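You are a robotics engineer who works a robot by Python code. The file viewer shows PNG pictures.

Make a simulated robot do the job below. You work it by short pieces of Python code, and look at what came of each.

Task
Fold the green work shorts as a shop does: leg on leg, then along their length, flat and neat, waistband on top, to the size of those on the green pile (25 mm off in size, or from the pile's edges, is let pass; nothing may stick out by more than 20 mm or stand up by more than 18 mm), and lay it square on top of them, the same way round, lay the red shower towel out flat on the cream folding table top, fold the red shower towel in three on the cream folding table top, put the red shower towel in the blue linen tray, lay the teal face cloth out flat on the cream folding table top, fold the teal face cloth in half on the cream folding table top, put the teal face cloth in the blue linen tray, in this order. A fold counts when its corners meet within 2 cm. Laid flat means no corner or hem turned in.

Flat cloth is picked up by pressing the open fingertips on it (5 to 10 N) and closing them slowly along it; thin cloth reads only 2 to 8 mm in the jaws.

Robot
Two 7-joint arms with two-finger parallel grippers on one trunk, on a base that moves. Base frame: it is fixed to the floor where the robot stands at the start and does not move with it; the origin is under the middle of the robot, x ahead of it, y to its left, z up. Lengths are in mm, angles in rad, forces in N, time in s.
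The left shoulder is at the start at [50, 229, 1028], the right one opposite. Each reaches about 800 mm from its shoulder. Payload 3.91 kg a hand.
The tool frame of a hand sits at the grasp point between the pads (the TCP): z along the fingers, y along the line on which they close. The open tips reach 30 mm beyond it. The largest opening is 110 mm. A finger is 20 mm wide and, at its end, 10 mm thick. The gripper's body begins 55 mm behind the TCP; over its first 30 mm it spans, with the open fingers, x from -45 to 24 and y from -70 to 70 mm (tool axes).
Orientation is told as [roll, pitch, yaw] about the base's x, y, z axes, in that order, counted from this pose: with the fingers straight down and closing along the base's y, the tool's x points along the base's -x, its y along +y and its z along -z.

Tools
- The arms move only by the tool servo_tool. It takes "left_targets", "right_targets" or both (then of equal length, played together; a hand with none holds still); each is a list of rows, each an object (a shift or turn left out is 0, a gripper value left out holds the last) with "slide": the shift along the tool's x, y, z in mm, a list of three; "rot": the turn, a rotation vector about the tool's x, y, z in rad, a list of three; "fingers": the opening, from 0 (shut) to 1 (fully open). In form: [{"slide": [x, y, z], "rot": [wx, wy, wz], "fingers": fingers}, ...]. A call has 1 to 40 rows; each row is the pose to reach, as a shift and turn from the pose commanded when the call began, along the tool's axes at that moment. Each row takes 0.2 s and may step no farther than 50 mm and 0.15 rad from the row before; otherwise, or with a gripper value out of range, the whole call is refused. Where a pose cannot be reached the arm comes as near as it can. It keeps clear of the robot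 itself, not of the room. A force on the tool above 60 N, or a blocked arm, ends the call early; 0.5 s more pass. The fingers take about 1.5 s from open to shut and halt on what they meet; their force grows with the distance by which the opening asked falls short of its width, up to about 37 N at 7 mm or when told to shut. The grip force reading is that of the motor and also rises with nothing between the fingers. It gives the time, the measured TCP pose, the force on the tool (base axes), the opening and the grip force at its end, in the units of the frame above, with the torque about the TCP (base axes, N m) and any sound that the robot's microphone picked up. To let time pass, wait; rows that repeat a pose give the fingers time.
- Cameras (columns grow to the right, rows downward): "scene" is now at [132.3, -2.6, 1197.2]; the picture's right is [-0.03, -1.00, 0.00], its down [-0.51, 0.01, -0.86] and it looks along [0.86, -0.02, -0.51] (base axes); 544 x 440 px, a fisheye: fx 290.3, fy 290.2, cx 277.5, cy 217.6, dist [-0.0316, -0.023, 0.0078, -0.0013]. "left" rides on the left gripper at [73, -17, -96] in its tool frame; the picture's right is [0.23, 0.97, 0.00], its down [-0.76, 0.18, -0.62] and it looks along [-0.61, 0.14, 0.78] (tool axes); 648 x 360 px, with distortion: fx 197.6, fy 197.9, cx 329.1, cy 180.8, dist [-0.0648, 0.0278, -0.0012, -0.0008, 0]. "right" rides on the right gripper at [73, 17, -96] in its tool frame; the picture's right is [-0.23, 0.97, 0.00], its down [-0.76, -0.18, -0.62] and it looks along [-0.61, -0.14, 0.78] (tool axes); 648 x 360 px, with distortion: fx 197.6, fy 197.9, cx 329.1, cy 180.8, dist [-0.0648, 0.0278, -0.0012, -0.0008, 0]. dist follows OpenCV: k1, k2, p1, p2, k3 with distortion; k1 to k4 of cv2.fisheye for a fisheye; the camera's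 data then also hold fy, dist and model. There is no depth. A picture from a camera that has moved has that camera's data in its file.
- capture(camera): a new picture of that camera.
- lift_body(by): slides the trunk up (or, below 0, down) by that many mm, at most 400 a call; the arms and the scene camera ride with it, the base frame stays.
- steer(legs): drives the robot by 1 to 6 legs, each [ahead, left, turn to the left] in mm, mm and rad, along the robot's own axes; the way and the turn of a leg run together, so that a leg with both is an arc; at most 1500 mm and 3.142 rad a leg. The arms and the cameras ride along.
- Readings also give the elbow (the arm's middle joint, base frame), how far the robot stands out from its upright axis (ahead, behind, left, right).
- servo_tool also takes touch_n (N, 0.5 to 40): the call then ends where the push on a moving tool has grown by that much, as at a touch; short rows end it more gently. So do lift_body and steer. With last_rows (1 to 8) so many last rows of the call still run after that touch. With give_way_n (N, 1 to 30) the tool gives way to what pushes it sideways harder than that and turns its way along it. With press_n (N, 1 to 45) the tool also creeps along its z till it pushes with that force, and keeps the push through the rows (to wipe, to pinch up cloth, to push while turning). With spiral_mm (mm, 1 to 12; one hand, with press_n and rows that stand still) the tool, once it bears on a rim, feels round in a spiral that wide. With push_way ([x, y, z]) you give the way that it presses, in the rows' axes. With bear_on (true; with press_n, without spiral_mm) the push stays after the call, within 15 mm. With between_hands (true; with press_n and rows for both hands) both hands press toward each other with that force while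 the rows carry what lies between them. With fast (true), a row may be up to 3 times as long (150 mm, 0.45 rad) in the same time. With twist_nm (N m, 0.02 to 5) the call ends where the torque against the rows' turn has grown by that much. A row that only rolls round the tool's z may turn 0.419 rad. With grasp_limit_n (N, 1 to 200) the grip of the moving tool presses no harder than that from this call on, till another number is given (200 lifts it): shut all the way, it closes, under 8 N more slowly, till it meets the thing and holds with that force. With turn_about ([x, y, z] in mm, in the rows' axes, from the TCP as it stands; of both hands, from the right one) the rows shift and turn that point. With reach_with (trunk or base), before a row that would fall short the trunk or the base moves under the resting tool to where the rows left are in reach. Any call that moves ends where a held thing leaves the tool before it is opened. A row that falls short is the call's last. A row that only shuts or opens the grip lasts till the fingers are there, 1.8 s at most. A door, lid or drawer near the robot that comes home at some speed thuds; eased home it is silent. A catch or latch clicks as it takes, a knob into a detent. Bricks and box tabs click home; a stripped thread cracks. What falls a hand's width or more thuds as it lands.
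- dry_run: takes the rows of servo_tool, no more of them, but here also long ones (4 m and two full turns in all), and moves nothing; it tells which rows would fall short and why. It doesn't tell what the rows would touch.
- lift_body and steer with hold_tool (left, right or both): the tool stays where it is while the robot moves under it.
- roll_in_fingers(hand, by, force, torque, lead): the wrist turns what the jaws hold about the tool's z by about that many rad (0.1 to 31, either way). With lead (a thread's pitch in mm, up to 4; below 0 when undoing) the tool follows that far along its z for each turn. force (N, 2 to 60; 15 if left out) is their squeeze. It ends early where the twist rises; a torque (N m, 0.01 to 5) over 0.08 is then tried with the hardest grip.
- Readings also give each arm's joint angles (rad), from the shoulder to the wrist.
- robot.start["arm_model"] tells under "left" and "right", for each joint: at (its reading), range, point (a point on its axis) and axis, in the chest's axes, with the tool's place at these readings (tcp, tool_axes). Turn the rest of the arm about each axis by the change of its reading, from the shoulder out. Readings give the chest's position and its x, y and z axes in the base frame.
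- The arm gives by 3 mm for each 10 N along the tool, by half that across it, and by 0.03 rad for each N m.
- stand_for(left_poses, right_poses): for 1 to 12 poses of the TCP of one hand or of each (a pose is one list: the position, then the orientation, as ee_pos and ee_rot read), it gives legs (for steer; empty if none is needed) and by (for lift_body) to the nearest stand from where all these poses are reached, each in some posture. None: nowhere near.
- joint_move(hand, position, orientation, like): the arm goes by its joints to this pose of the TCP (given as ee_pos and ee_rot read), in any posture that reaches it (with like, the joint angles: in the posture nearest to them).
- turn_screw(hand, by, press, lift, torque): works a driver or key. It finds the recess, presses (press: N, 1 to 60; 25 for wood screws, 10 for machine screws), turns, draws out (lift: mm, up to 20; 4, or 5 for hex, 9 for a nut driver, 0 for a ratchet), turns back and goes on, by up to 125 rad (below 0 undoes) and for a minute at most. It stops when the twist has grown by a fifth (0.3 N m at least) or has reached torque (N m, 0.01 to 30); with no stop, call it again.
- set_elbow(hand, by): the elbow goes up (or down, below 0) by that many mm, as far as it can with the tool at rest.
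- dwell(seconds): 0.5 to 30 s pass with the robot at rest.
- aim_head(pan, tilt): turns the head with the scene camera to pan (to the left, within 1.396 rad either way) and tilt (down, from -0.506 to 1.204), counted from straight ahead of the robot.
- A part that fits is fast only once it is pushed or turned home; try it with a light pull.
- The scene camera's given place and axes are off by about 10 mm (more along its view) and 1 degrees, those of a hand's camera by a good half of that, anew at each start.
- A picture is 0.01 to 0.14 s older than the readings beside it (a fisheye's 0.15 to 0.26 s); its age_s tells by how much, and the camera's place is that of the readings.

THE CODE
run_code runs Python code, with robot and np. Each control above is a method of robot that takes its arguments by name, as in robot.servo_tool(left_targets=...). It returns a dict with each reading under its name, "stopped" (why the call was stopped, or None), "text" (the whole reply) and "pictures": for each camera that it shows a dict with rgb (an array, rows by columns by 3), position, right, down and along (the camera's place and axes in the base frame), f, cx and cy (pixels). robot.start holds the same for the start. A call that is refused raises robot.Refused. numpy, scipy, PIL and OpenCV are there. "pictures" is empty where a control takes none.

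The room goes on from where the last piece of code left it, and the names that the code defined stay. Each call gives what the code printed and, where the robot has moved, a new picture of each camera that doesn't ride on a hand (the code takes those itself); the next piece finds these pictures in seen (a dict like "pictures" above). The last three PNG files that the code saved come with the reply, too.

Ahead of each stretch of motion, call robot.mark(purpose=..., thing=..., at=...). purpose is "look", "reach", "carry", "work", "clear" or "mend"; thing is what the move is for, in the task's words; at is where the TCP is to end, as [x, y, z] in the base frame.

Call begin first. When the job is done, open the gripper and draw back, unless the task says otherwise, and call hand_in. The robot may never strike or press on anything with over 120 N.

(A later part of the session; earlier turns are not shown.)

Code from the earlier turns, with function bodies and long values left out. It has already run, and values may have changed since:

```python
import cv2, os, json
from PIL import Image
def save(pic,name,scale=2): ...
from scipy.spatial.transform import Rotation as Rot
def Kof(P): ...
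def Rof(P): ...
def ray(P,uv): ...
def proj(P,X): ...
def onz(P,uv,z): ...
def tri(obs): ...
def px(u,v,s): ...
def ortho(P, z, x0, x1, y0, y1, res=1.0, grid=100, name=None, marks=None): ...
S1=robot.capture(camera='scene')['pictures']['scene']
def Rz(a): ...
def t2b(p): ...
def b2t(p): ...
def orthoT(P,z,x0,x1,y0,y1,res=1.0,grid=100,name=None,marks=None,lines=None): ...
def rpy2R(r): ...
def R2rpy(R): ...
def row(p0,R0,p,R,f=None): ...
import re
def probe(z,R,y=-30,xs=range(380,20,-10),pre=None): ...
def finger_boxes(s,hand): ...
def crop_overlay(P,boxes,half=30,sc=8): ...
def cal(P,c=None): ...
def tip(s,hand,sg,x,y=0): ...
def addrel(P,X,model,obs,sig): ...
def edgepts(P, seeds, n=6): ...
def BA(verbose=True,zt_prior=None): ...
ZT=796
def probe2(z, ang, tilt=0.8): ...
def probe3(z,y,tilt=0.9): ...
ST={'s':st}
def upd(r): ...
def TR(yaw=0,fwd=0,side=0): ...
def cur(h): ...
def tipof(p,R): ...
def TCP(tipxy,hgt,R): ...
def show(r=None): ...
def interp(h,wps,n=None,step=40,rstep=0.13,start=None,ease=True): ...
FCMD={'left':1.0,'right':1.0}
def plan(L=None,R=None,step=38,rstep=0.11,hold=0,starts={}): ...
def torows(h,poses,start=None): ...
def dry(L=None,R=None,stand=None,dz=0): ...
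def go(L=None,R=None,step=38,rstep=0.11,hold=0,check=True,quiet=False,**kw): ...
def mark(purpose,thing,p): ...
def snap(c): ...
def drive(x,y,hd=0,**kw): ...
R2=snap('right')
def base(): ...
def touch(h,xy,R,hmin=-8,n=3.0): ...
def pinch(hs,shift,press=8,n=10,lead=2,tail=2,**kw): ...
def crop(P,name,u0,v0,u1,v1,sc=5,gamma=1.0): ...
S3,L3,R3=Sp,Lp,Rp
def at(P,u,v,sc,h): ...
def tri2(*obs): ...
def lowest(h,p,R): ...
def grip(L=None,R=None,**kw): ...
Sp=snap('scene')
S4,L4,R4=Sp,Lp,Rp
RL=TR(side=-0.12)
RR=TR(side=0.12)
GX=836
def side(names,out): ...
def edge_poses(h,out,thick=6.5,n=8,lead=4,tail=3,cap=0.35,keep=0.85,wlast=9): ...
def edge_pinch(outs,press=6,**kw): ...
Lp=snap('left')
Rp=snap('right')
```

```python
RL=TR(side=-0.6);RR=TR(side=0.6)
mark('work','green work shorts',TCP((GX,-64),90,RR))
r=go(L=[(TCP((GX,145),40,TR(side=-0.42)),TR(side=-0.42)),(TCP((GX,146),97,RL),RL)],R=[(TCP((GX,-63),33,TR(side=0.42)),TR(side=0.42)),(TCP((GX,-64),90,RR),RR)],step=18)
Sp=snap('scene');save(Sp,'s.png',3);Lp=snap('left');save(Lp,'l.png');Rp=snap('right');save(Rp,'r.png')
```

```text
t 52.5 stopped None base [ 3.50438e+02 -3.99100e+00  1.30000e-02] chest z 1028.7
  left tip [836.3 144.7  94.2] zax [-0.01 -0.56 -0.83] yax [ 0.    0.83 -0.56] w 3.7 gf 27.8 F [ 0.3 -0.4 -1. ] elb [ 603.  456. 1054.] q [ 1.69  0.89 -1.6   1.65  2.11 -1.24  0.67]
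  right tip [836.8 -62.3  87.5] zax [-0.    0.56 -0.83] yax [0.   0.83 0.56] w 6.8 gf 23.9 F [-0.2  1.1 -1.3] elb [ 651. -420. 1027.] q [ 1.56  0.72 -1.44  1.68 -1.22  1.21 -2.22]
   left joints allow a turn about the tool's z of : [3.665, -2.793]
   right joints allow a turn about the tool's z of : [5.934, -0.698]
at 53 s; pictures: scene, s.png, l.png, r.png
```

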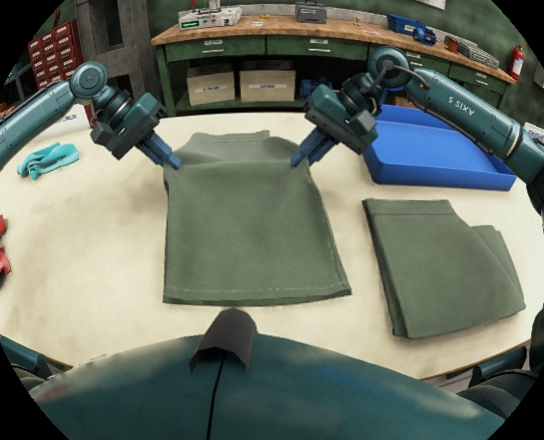

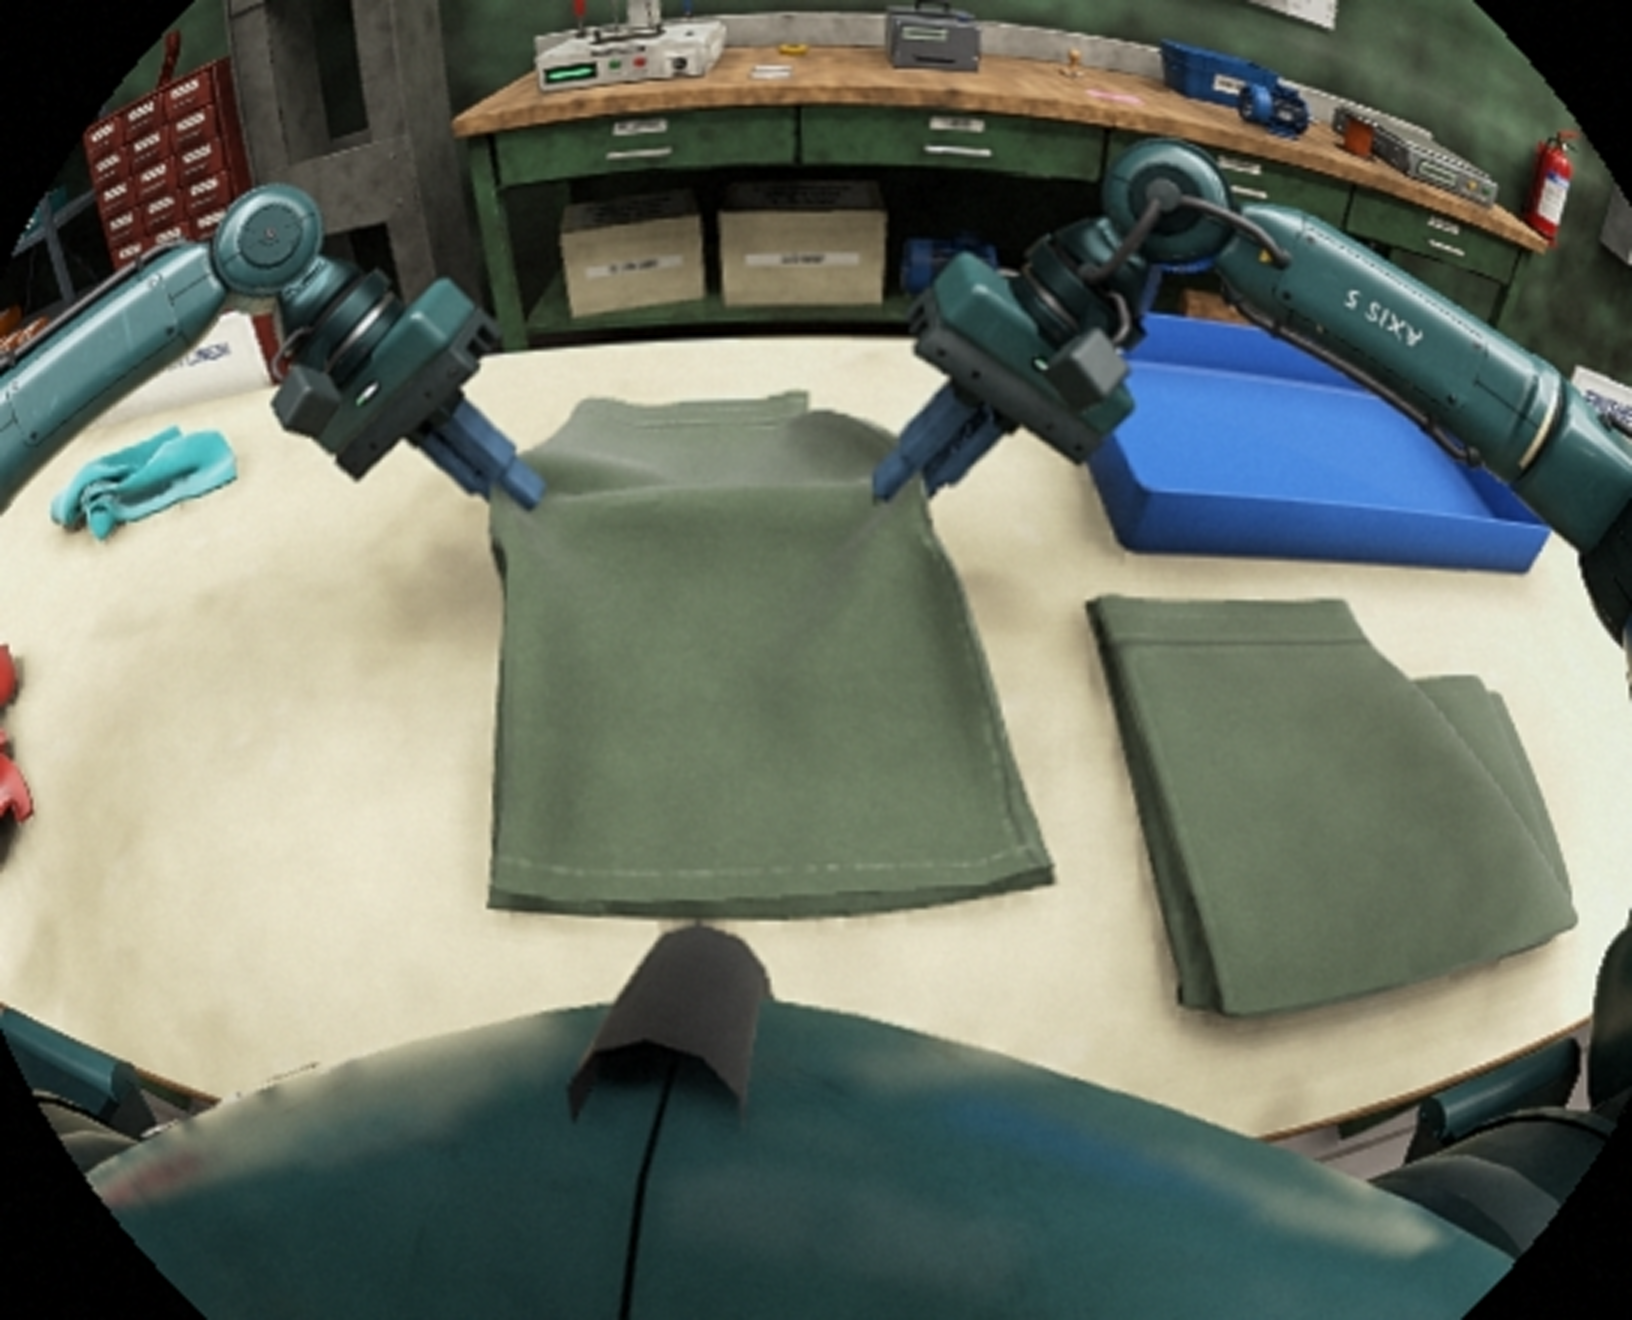

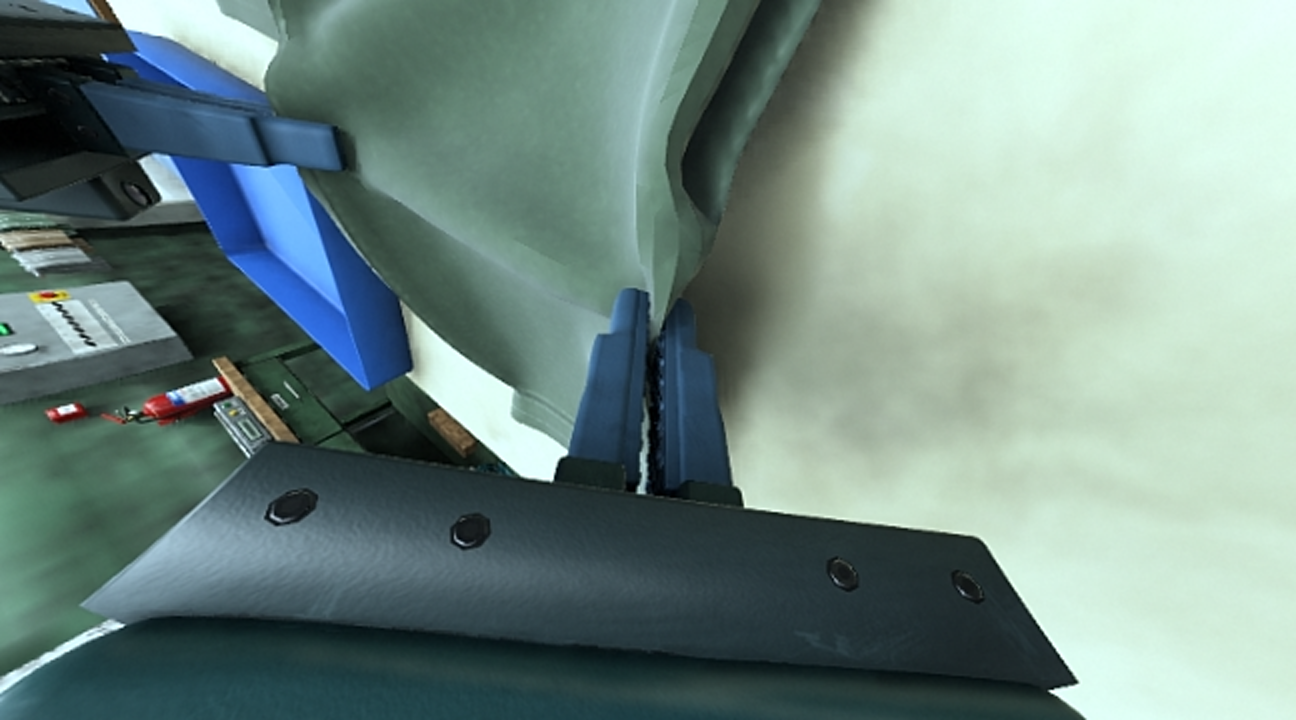

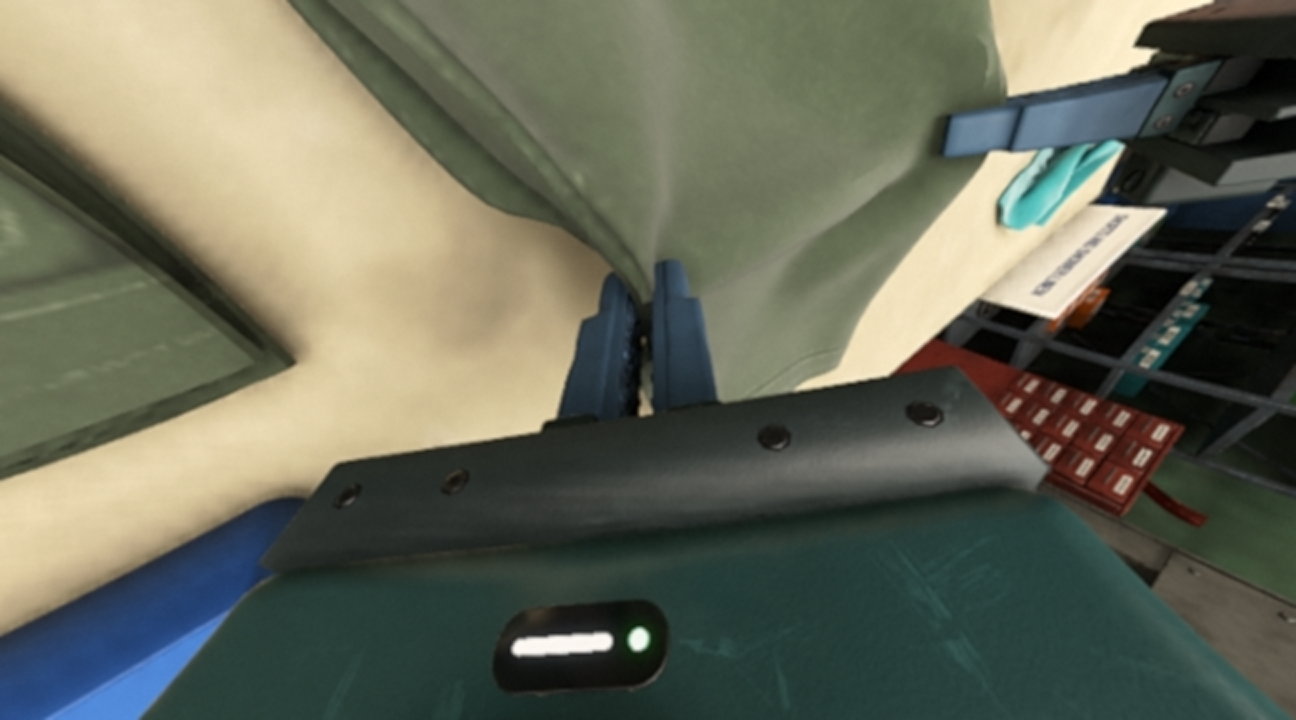

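```python
mark('work','green work shorts',TCP((GX,-64),310,RR))
r=upd(robot.lift_body(by=220));show()
Sp=snap('scene');save(Sp,'s.png',3);Lp=snap('left');save(Lp,'l.png');Rp=snap('right');save(Rp,'r.png')
```

```text
t 56.9 stopped the arm was blocked (the scanner: something stands in the trunk's way); the commanded pose is now the measured one base [ 3.50438e+02 -3.99100e+00  1.30000e-02] chest z 1232.1
  left tip [835.9 144.1 297.1] zax [-0.01 -0.56 -0.83] yax [ 0.    0.83 -0.56] w 3.7 gf 27.7 F [ 0.2 -0.2 -1.3] elb [ 603.  456. 1261.] q [ 1.71  0.89 -1.63  1.65  2.12 -1.22  0.67]
  right tip [836.4 -62.4 290.4] zax [-0.    0.56 -0.83] yax [0.   0.83 0.56] w 6.8 gf 23.8 F [-0.3  0.7 -1.4] elb [ 651. -420. 1234.] q [ 1.57  0.73 -1.45  1.68 -1.21  1.2  -2.22]
   stops so far : 1
at 58 s; pictures: scene, s.png, l.png, r.png
```

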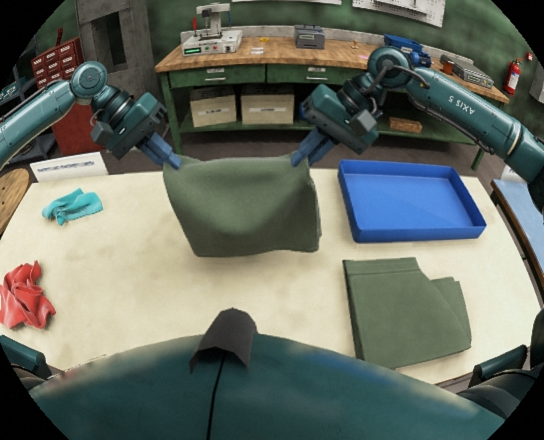

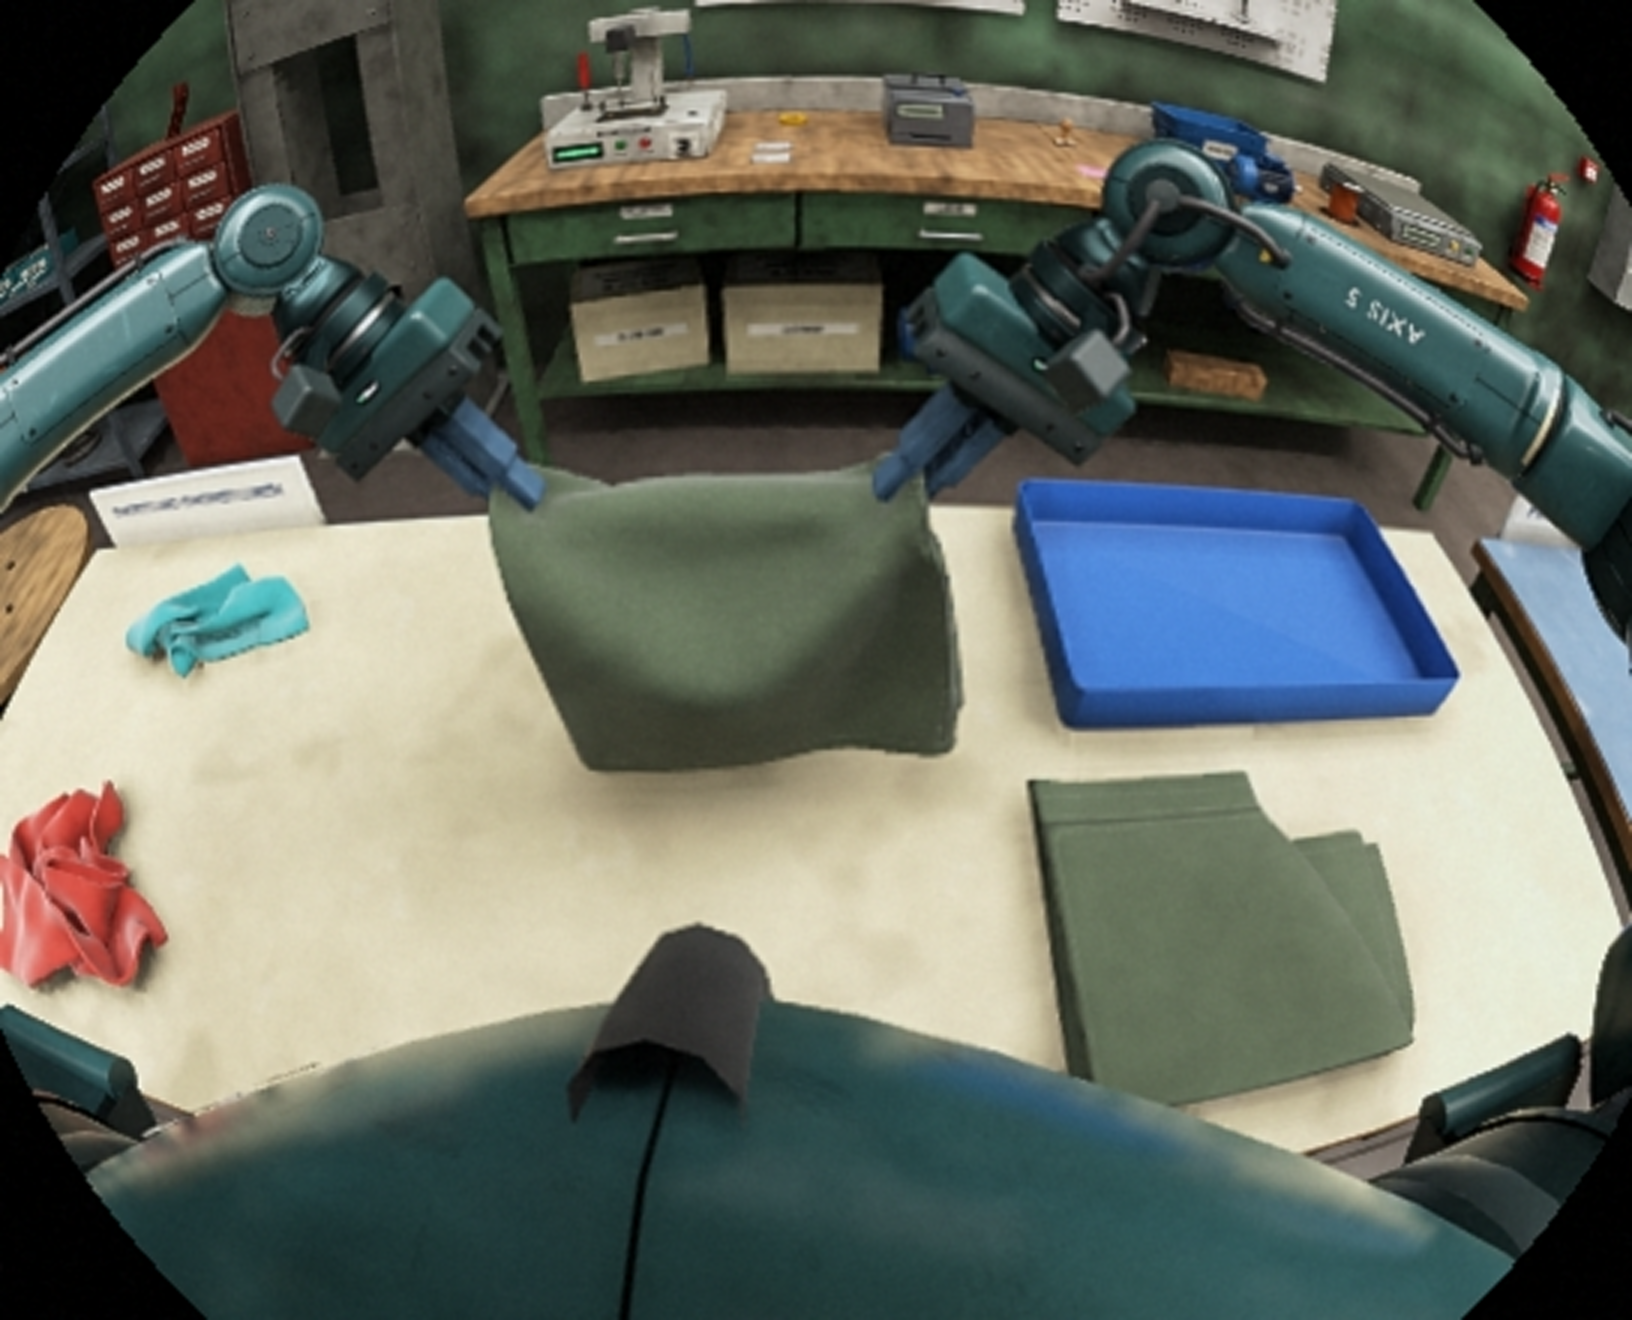

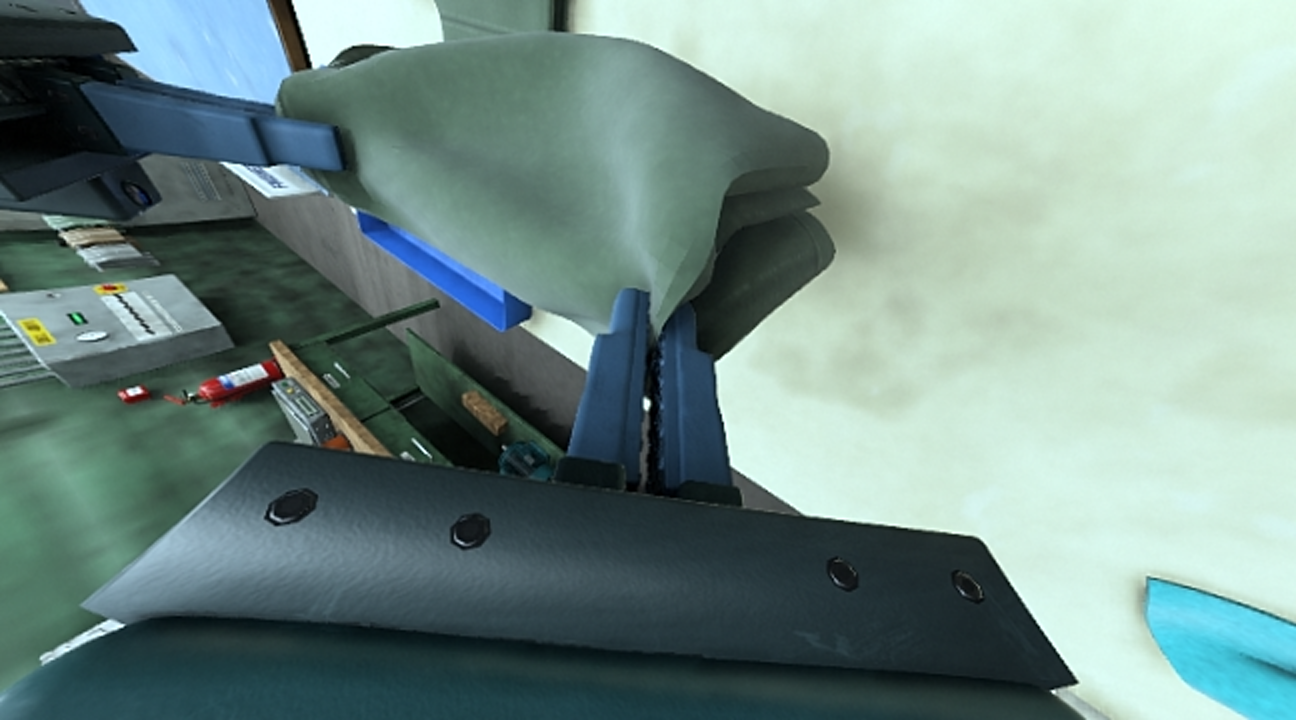

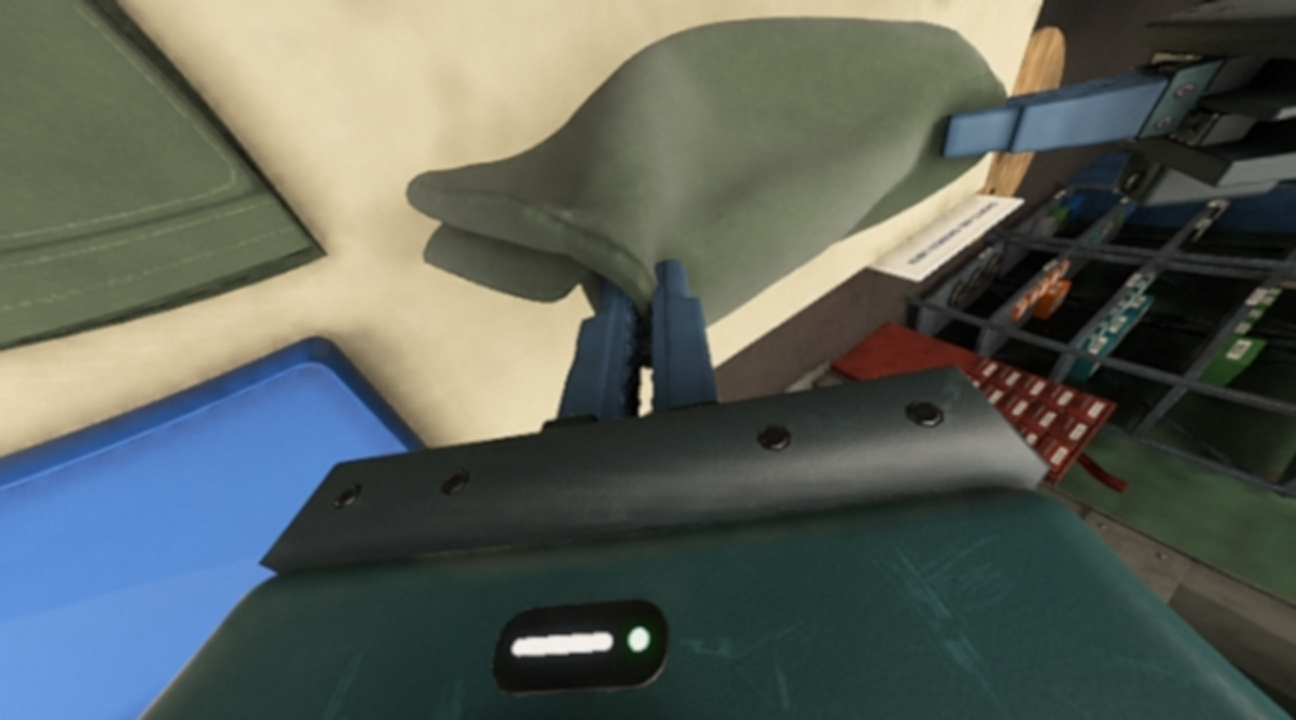

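```python
S5,L5,R5=Sp,Lp,Rp
def probe4(z,y,tilt):
    R=TR(fwd=-tilt);b=base();rs=[380]+list(range(300,40,-8))
    ps=[(np.array([b[0]+380,b[1]-150,1000]),TR(),None)]+[(np.array([b[0]+q,b[1]+y,z])-30*R[:,2],R,None) for q in rs]
    t=robot.dry_run(right_targets=torows('right',ps))['text'];m=re.search(r'\(row (\d+): ([^;]*); short by ([\d.]+)',t)
    if not m: return t
    i=int(m.group(1));return round(([0]+rs)[i-1]+float(m.group(3))),m.group(2)[:32]
for z in (830,790,760,730,700,660): print(z,probe4(z,-80,0.6),probe4(z,-80,0.85))
print('hem inner (upper leg?)',tri2((S5,588,768,3),(L5,826,165,2)),tri2((S5,588,768,3),(L5,820,204,2)))
print('hem outer',tri2((S5,955,748,3),(R5,408,192,2)),tri2((S5,955,748,3),(R5,425,257,2)))
```

```text
830 (112, "the arm would meet the robot's b") (110, "the arm would meet the robot's b")
790 (112, "the arm would meet the robot's b") (110, "the arm would meet the robot's b")
760 (168, "the arm would meet the robot's b") (165, "the arm would meet the robot's b")
730 (168, "the arm would meet the robot's b") (391, 'the arm is stretched')
700 (168, "the arm would meet the robot's b") (407, 'the arm is stretched')
660 (385, 'the arm is stretched') (428, 'the arm is stretched')
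hem inner (upper leg?) (array([794.5, 141.1,  90.4]), [3.2, 3.2]) (array([819.6, 147.4,  60.7]), [9.1, 9.1])
hem outer (array([ 803.4, -113.8,   98.6]), [0.9, 0.9]) (array([ 862.8, -128.3,   15.9]), [0.7, 0.7])
at 58 s; pictures: scene
```

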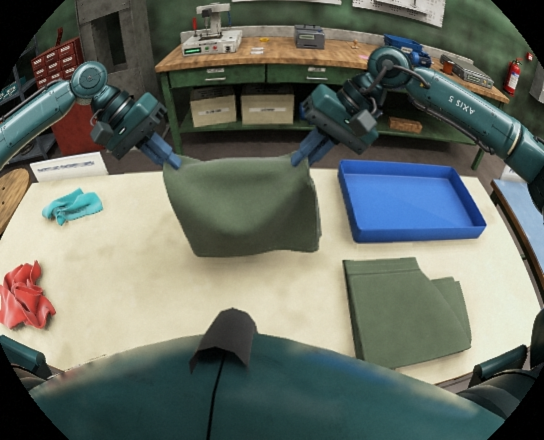

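```python
print('hem1',tri2((S5,1359,831,3),(S3,1479,675,3),(R3,218,412,2),(R4,258,364,2),(R2,115,364,2)))
print('hem2',tri2((S5,1378,843,3),(S3,1500,692,3),(R3,197,404,2),(R4,228,353,2),(R2,88,355,2)))
print('waistR',tri2((S5,1246,772,3),(S3,1346,599,3),(R3,349,444,2),(R4,414,408,2)))
print('waistL low',tri2((S5,1027,780,3),(S3,1087,604,3),(R3,511,416,2),(R4,627,371,2),(R5,326,255,2)))
print('foldR',tri2((S5,1413,1041,3),(S3,1578,921,3),(S1,1405,404,3)))
orthoT(cal(S5),ZT+18,500,950,-600,-100,0.5,grid=50,name='s.png');
crop(S3,'r.png',355,190,535,345,7,0.8)
crop(S1,'l.png',330,55,480,150,8,0.8)
```

```text
hem1 (array([ 756.9, -481.4,   17.1]), [0.8, 2.8, 0.8, 1.0, 1.9])
hem2 (array([ 744.9, -502.3,   11.8]), [1.2, 2.9, 1.5, 1.0, 3.1])
waistR (array([ 828.1, -382.9,   18.1]), [1.4, 2.5, 1.7, 0.6])
waistL low (array([ 836.4, -190.3,    3.7]), [2.7, 0.8, 1.5, 1.9, 1.6])
foldR (array([ 558.7, -472.6,   22.8]), [0.6, 1.0, 0.4])
at 58 s; pictures: s.png, r.png, l.png
```

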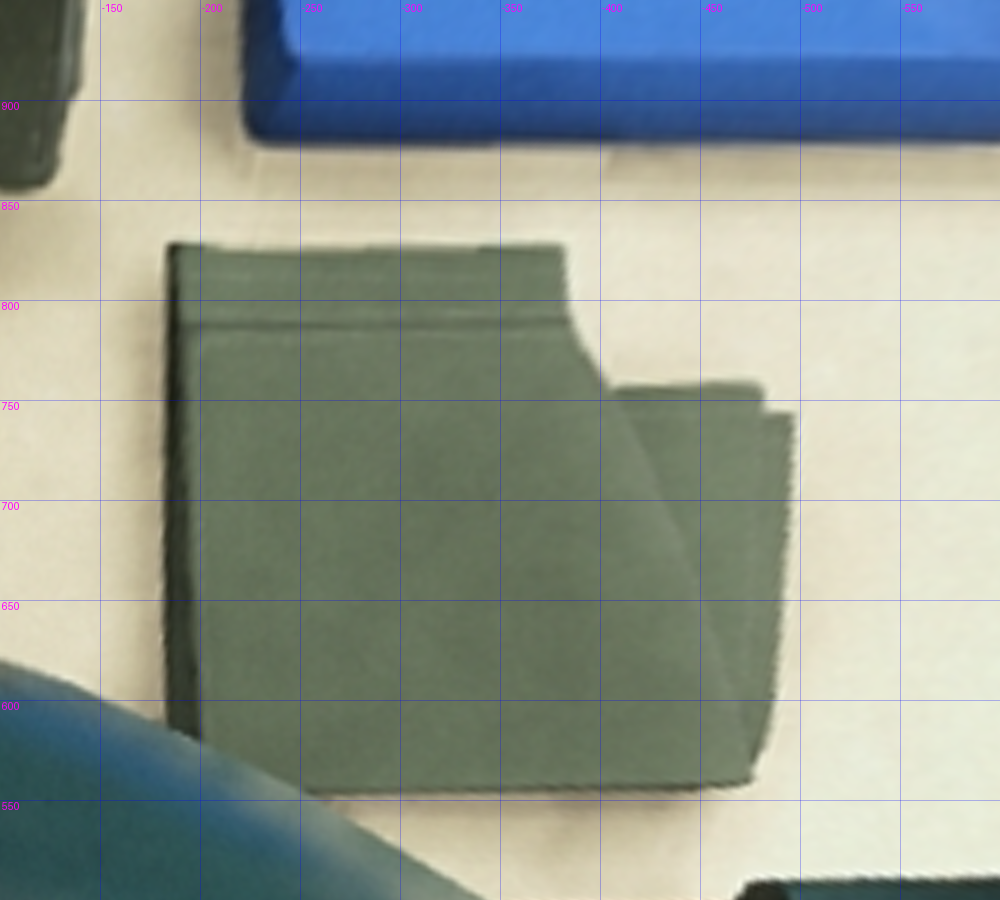

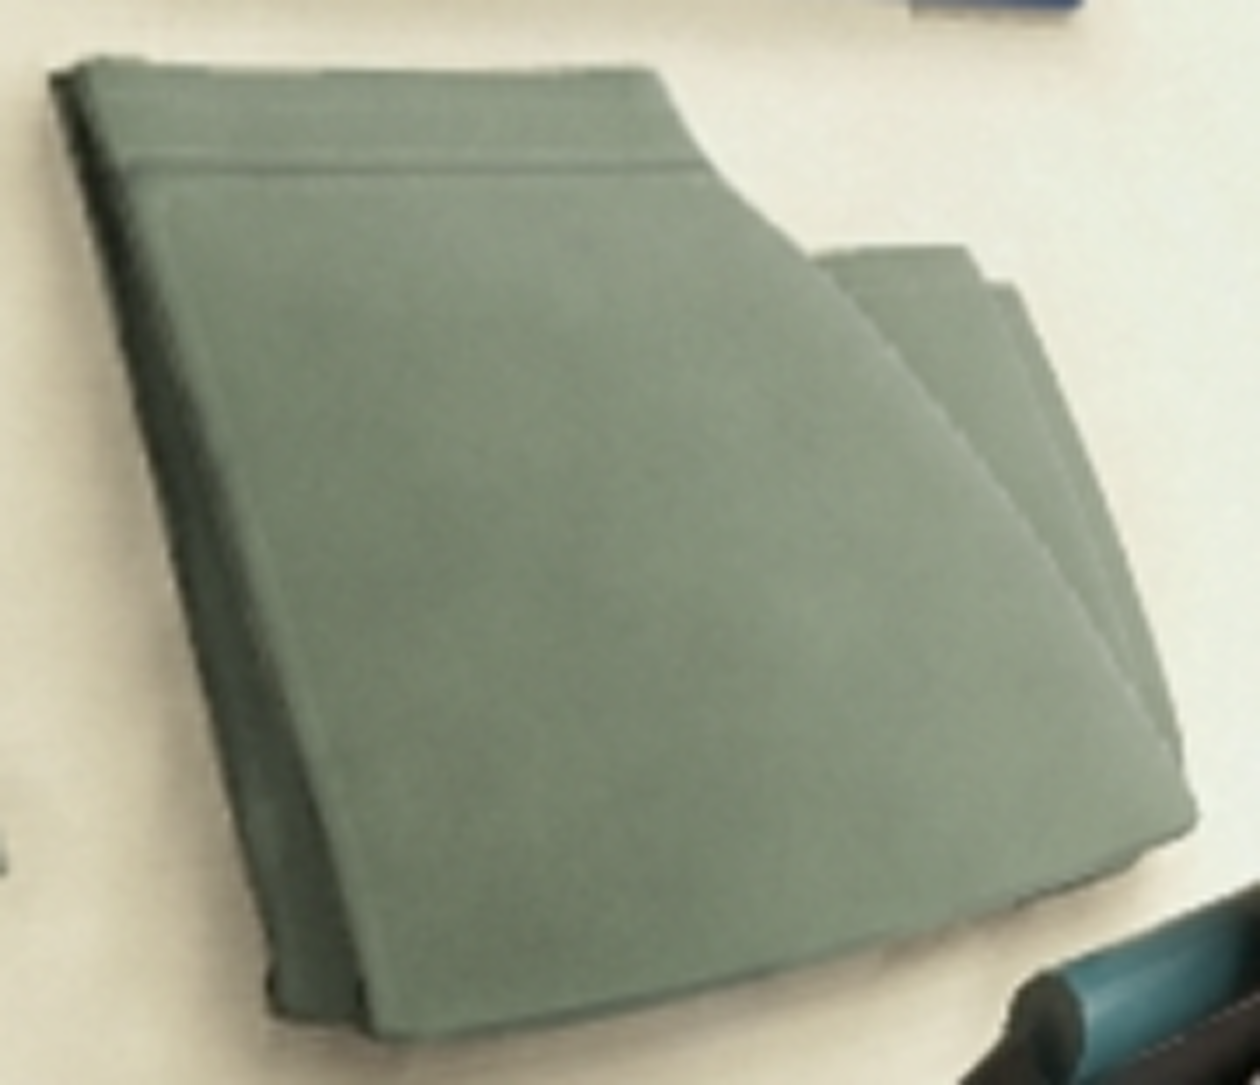

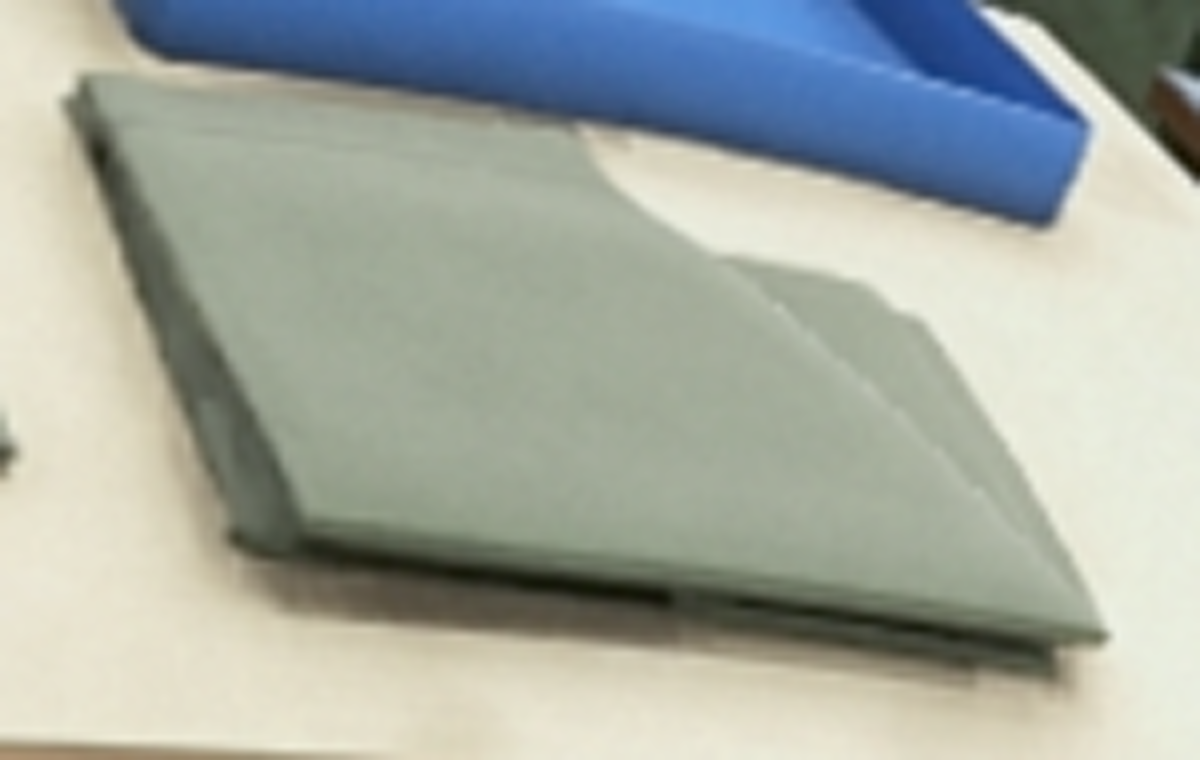

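```python
mark('carry','green work shorts',TCP((795,-410),290,RR))
r=drive(308,-352,0);show()
Sp=snap('scene');save(Sp,'s.png',3);Lp=snap('left');save(Lp,'l.png');Rp=snap('right');save(Rp,'r.png')
```

```text
t 62.0 stopped None base [ 3.06995e+02 -3.47801e+02 -2.00000e-03] chest z 1232.1
  left tip [ 795.6 -208.2  297.7] zax [-0.02 -0.56 -0.83] yax [ 0.02  0.83 -0.56] w 3.7 gf 28.0 F [ 0.3 -0.8 -1.6] elb [ 568.  107. 1261.] q [ 1.71  0.89 -1.63  1.64  2.12 -1.23  0.67]
  right tip [ 792.  -415.   291.4] zax [ 0.01  0.56 -0.83] yax [0.02 0.83 0.56] w 6.8 gf 23.7 F [-0.1  0.8 -1.5] elb [ 599. -770. 1234.] q [ 1.57  0.72 -1.45  1.68 -1.21  1.2  -2.22]
   stops so far : 1
at 64 s; pictures: scene, s.png, l.png, r.png
```

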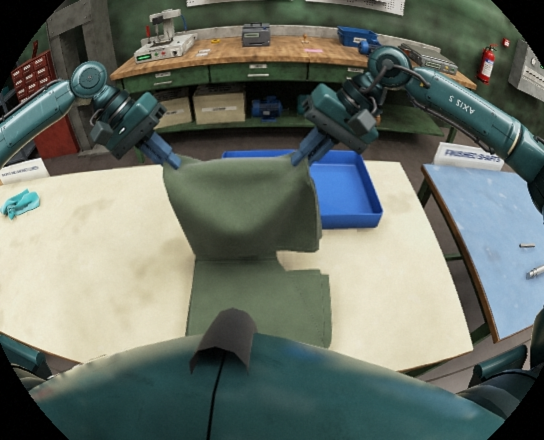

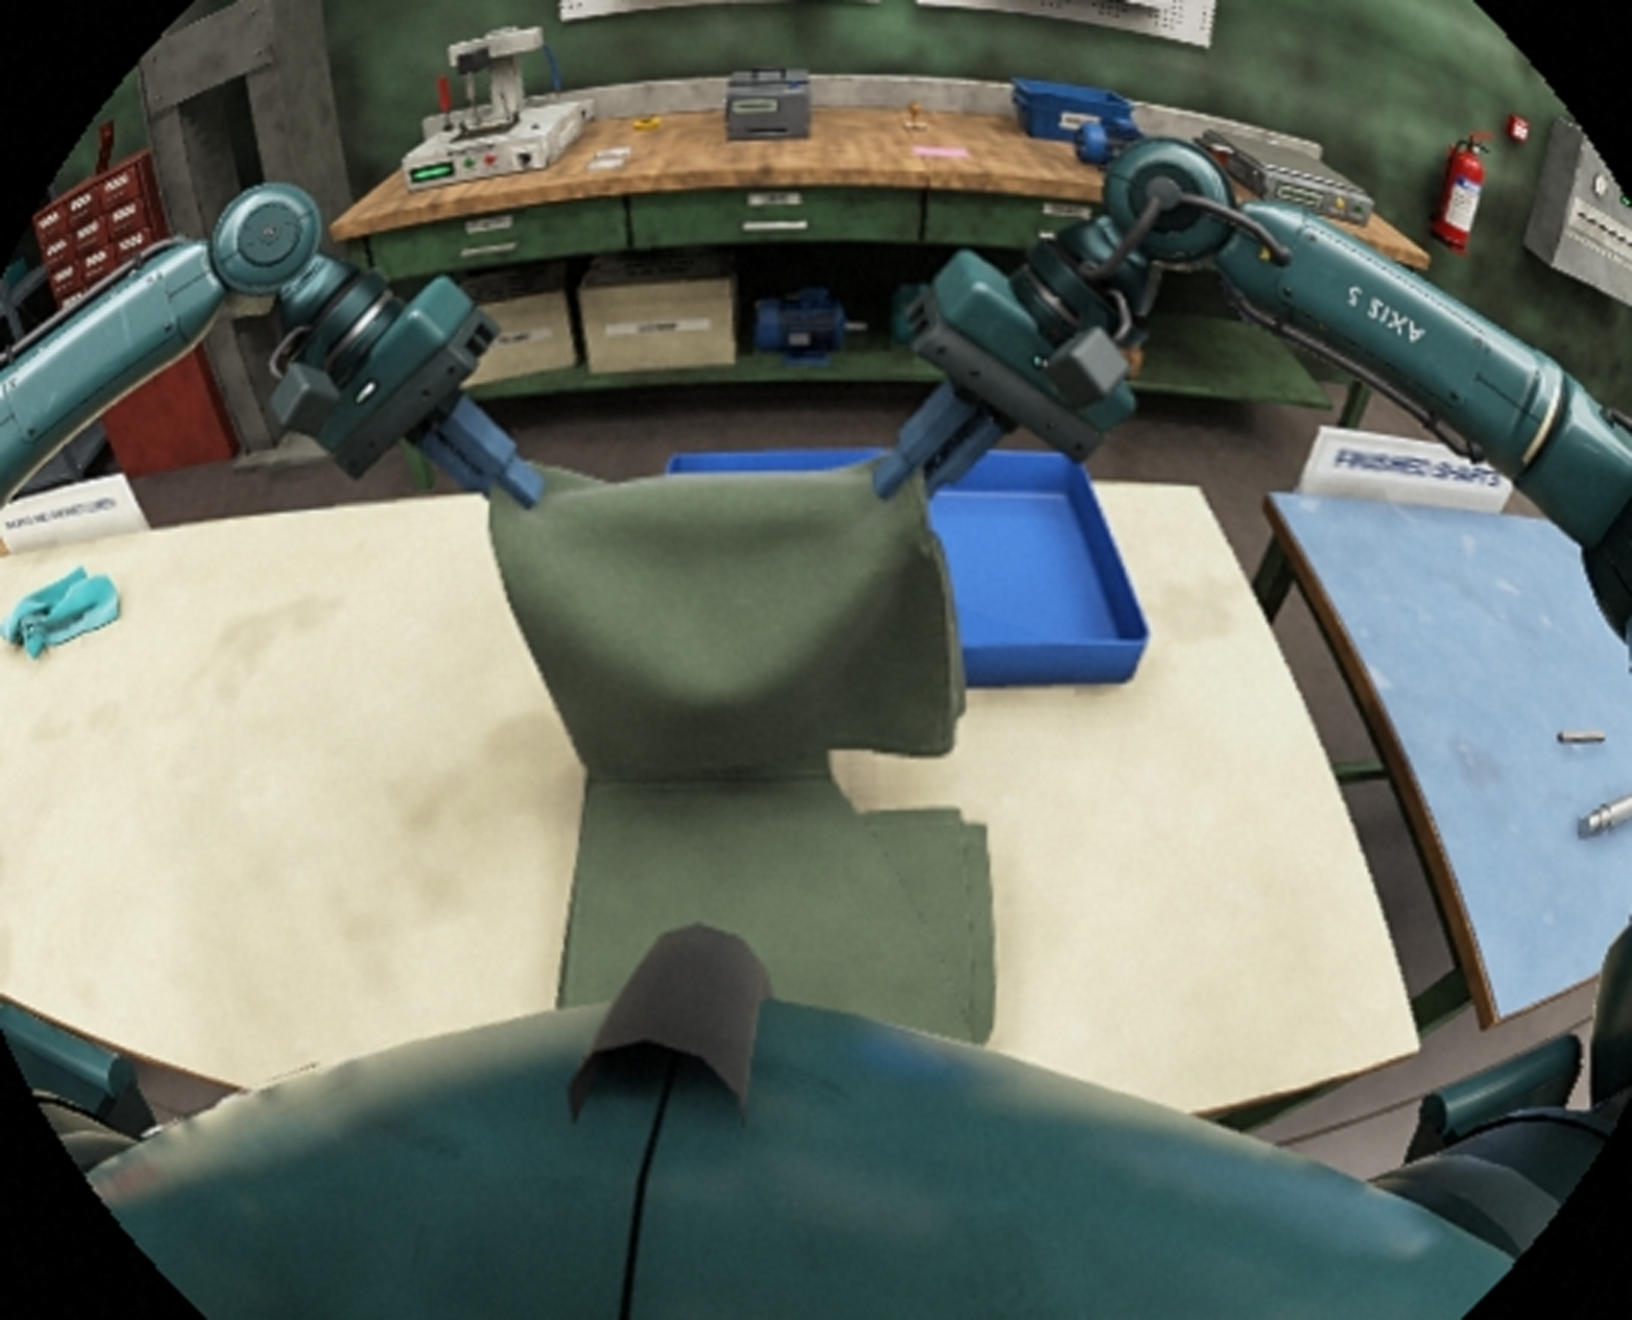

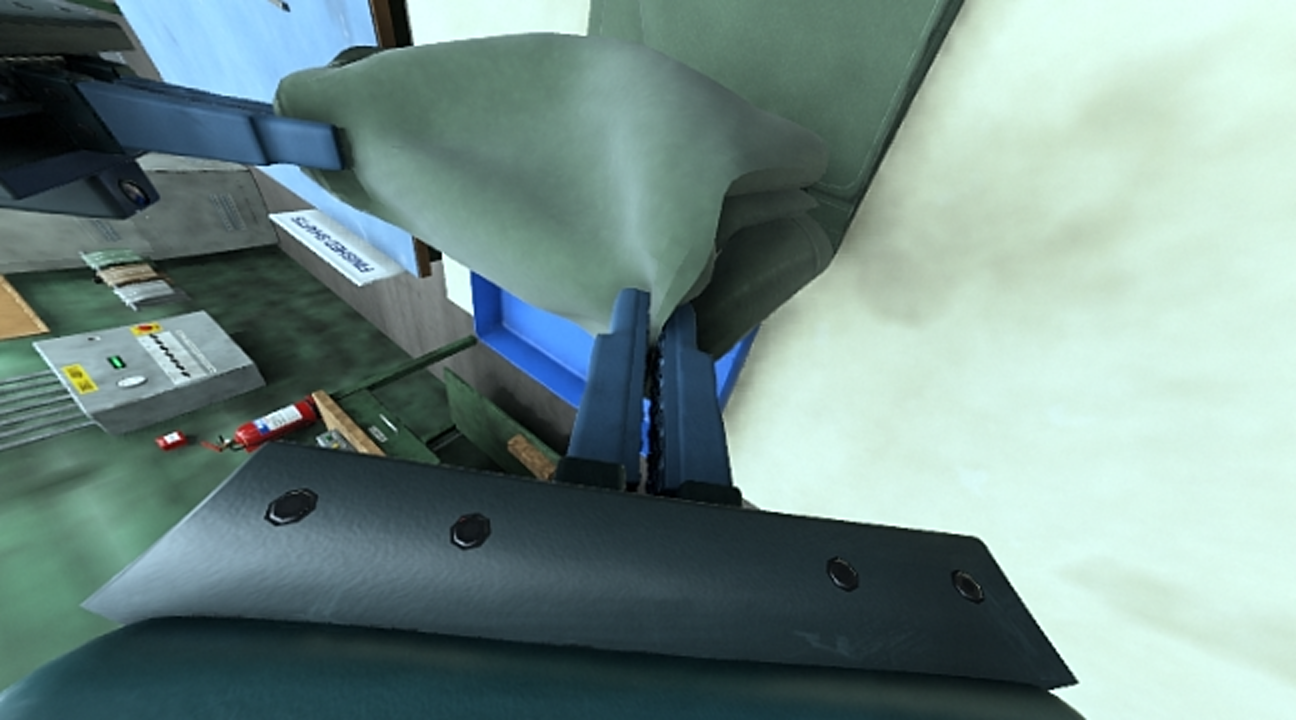

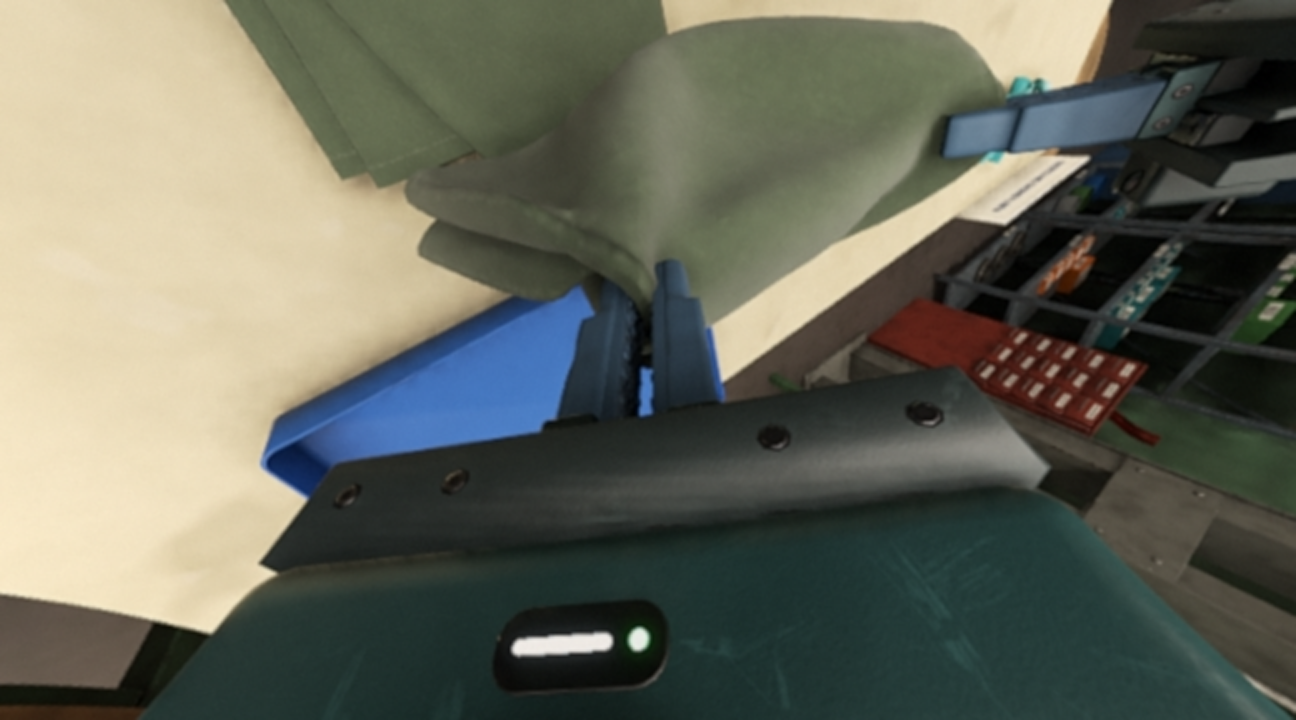

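```python
def both(path,yl,yr,Rl,Rr,dl=6): 
    return dict(L=[(TCP((x,yl),h+dl,Rl),Rl) for x,h in path],R=[(TCP((x,yr),h,Rr),Rr) for x,h in path])
YL,YR=-230,-437
print(dry(**both([(760,185),(700,140),(625,85),(585,48)],YL,YR,RL,RR)))
mark('carry','green work shorts',TCP((585,YR),50,RR))
r=go(**both([(828,280),(836,252),(822,224),(790,200),(745,170)],YL,YR,RL,RR),step=16)
Sp=snap('scene');save(Sp,'s.png',3);Lp=snap('left');save(Lp,'l.png');Rp=snap('right');save(Rp,'r.png')
```

```text
every row is in reach
t 66.8 stopped None base [ 3.06713e+02 -3.48679e+02 -3.00000e-03] chest z 1231.9
  left tip [ 744.4 -231.1  175.8] zax [ 0.   -0.57 -0.82] yax [-0.    0.82 -0.57] w 3.7 gf 28.1 F [-0.  -0.7 -0.7] elb [ 555.  120. 1216.] q [ 1.51  0.95 -1.74  1.87  1.9  -0.91  0.76]
  right tip [ 744.7 -438.3  169.9] zax [-0.    0.56 -0.83] yax [0.   0.83 0.56] w 6.7 gf 23.8 F [ 0.1  1.1 -0.5] elb [ 566. -801. 1184.] q [ 1.35  0.86 -1.56  1.85 -1.37  0.98 -2.29]
   left joints allow a turn about the tool's z of : [3.665, -2.618]
   right joints allow a turn about the tool's z of : [5.934, -0.698]
   stops so far : 1
at 67 s; pictures: scene, s.png, l.png, r.png
```

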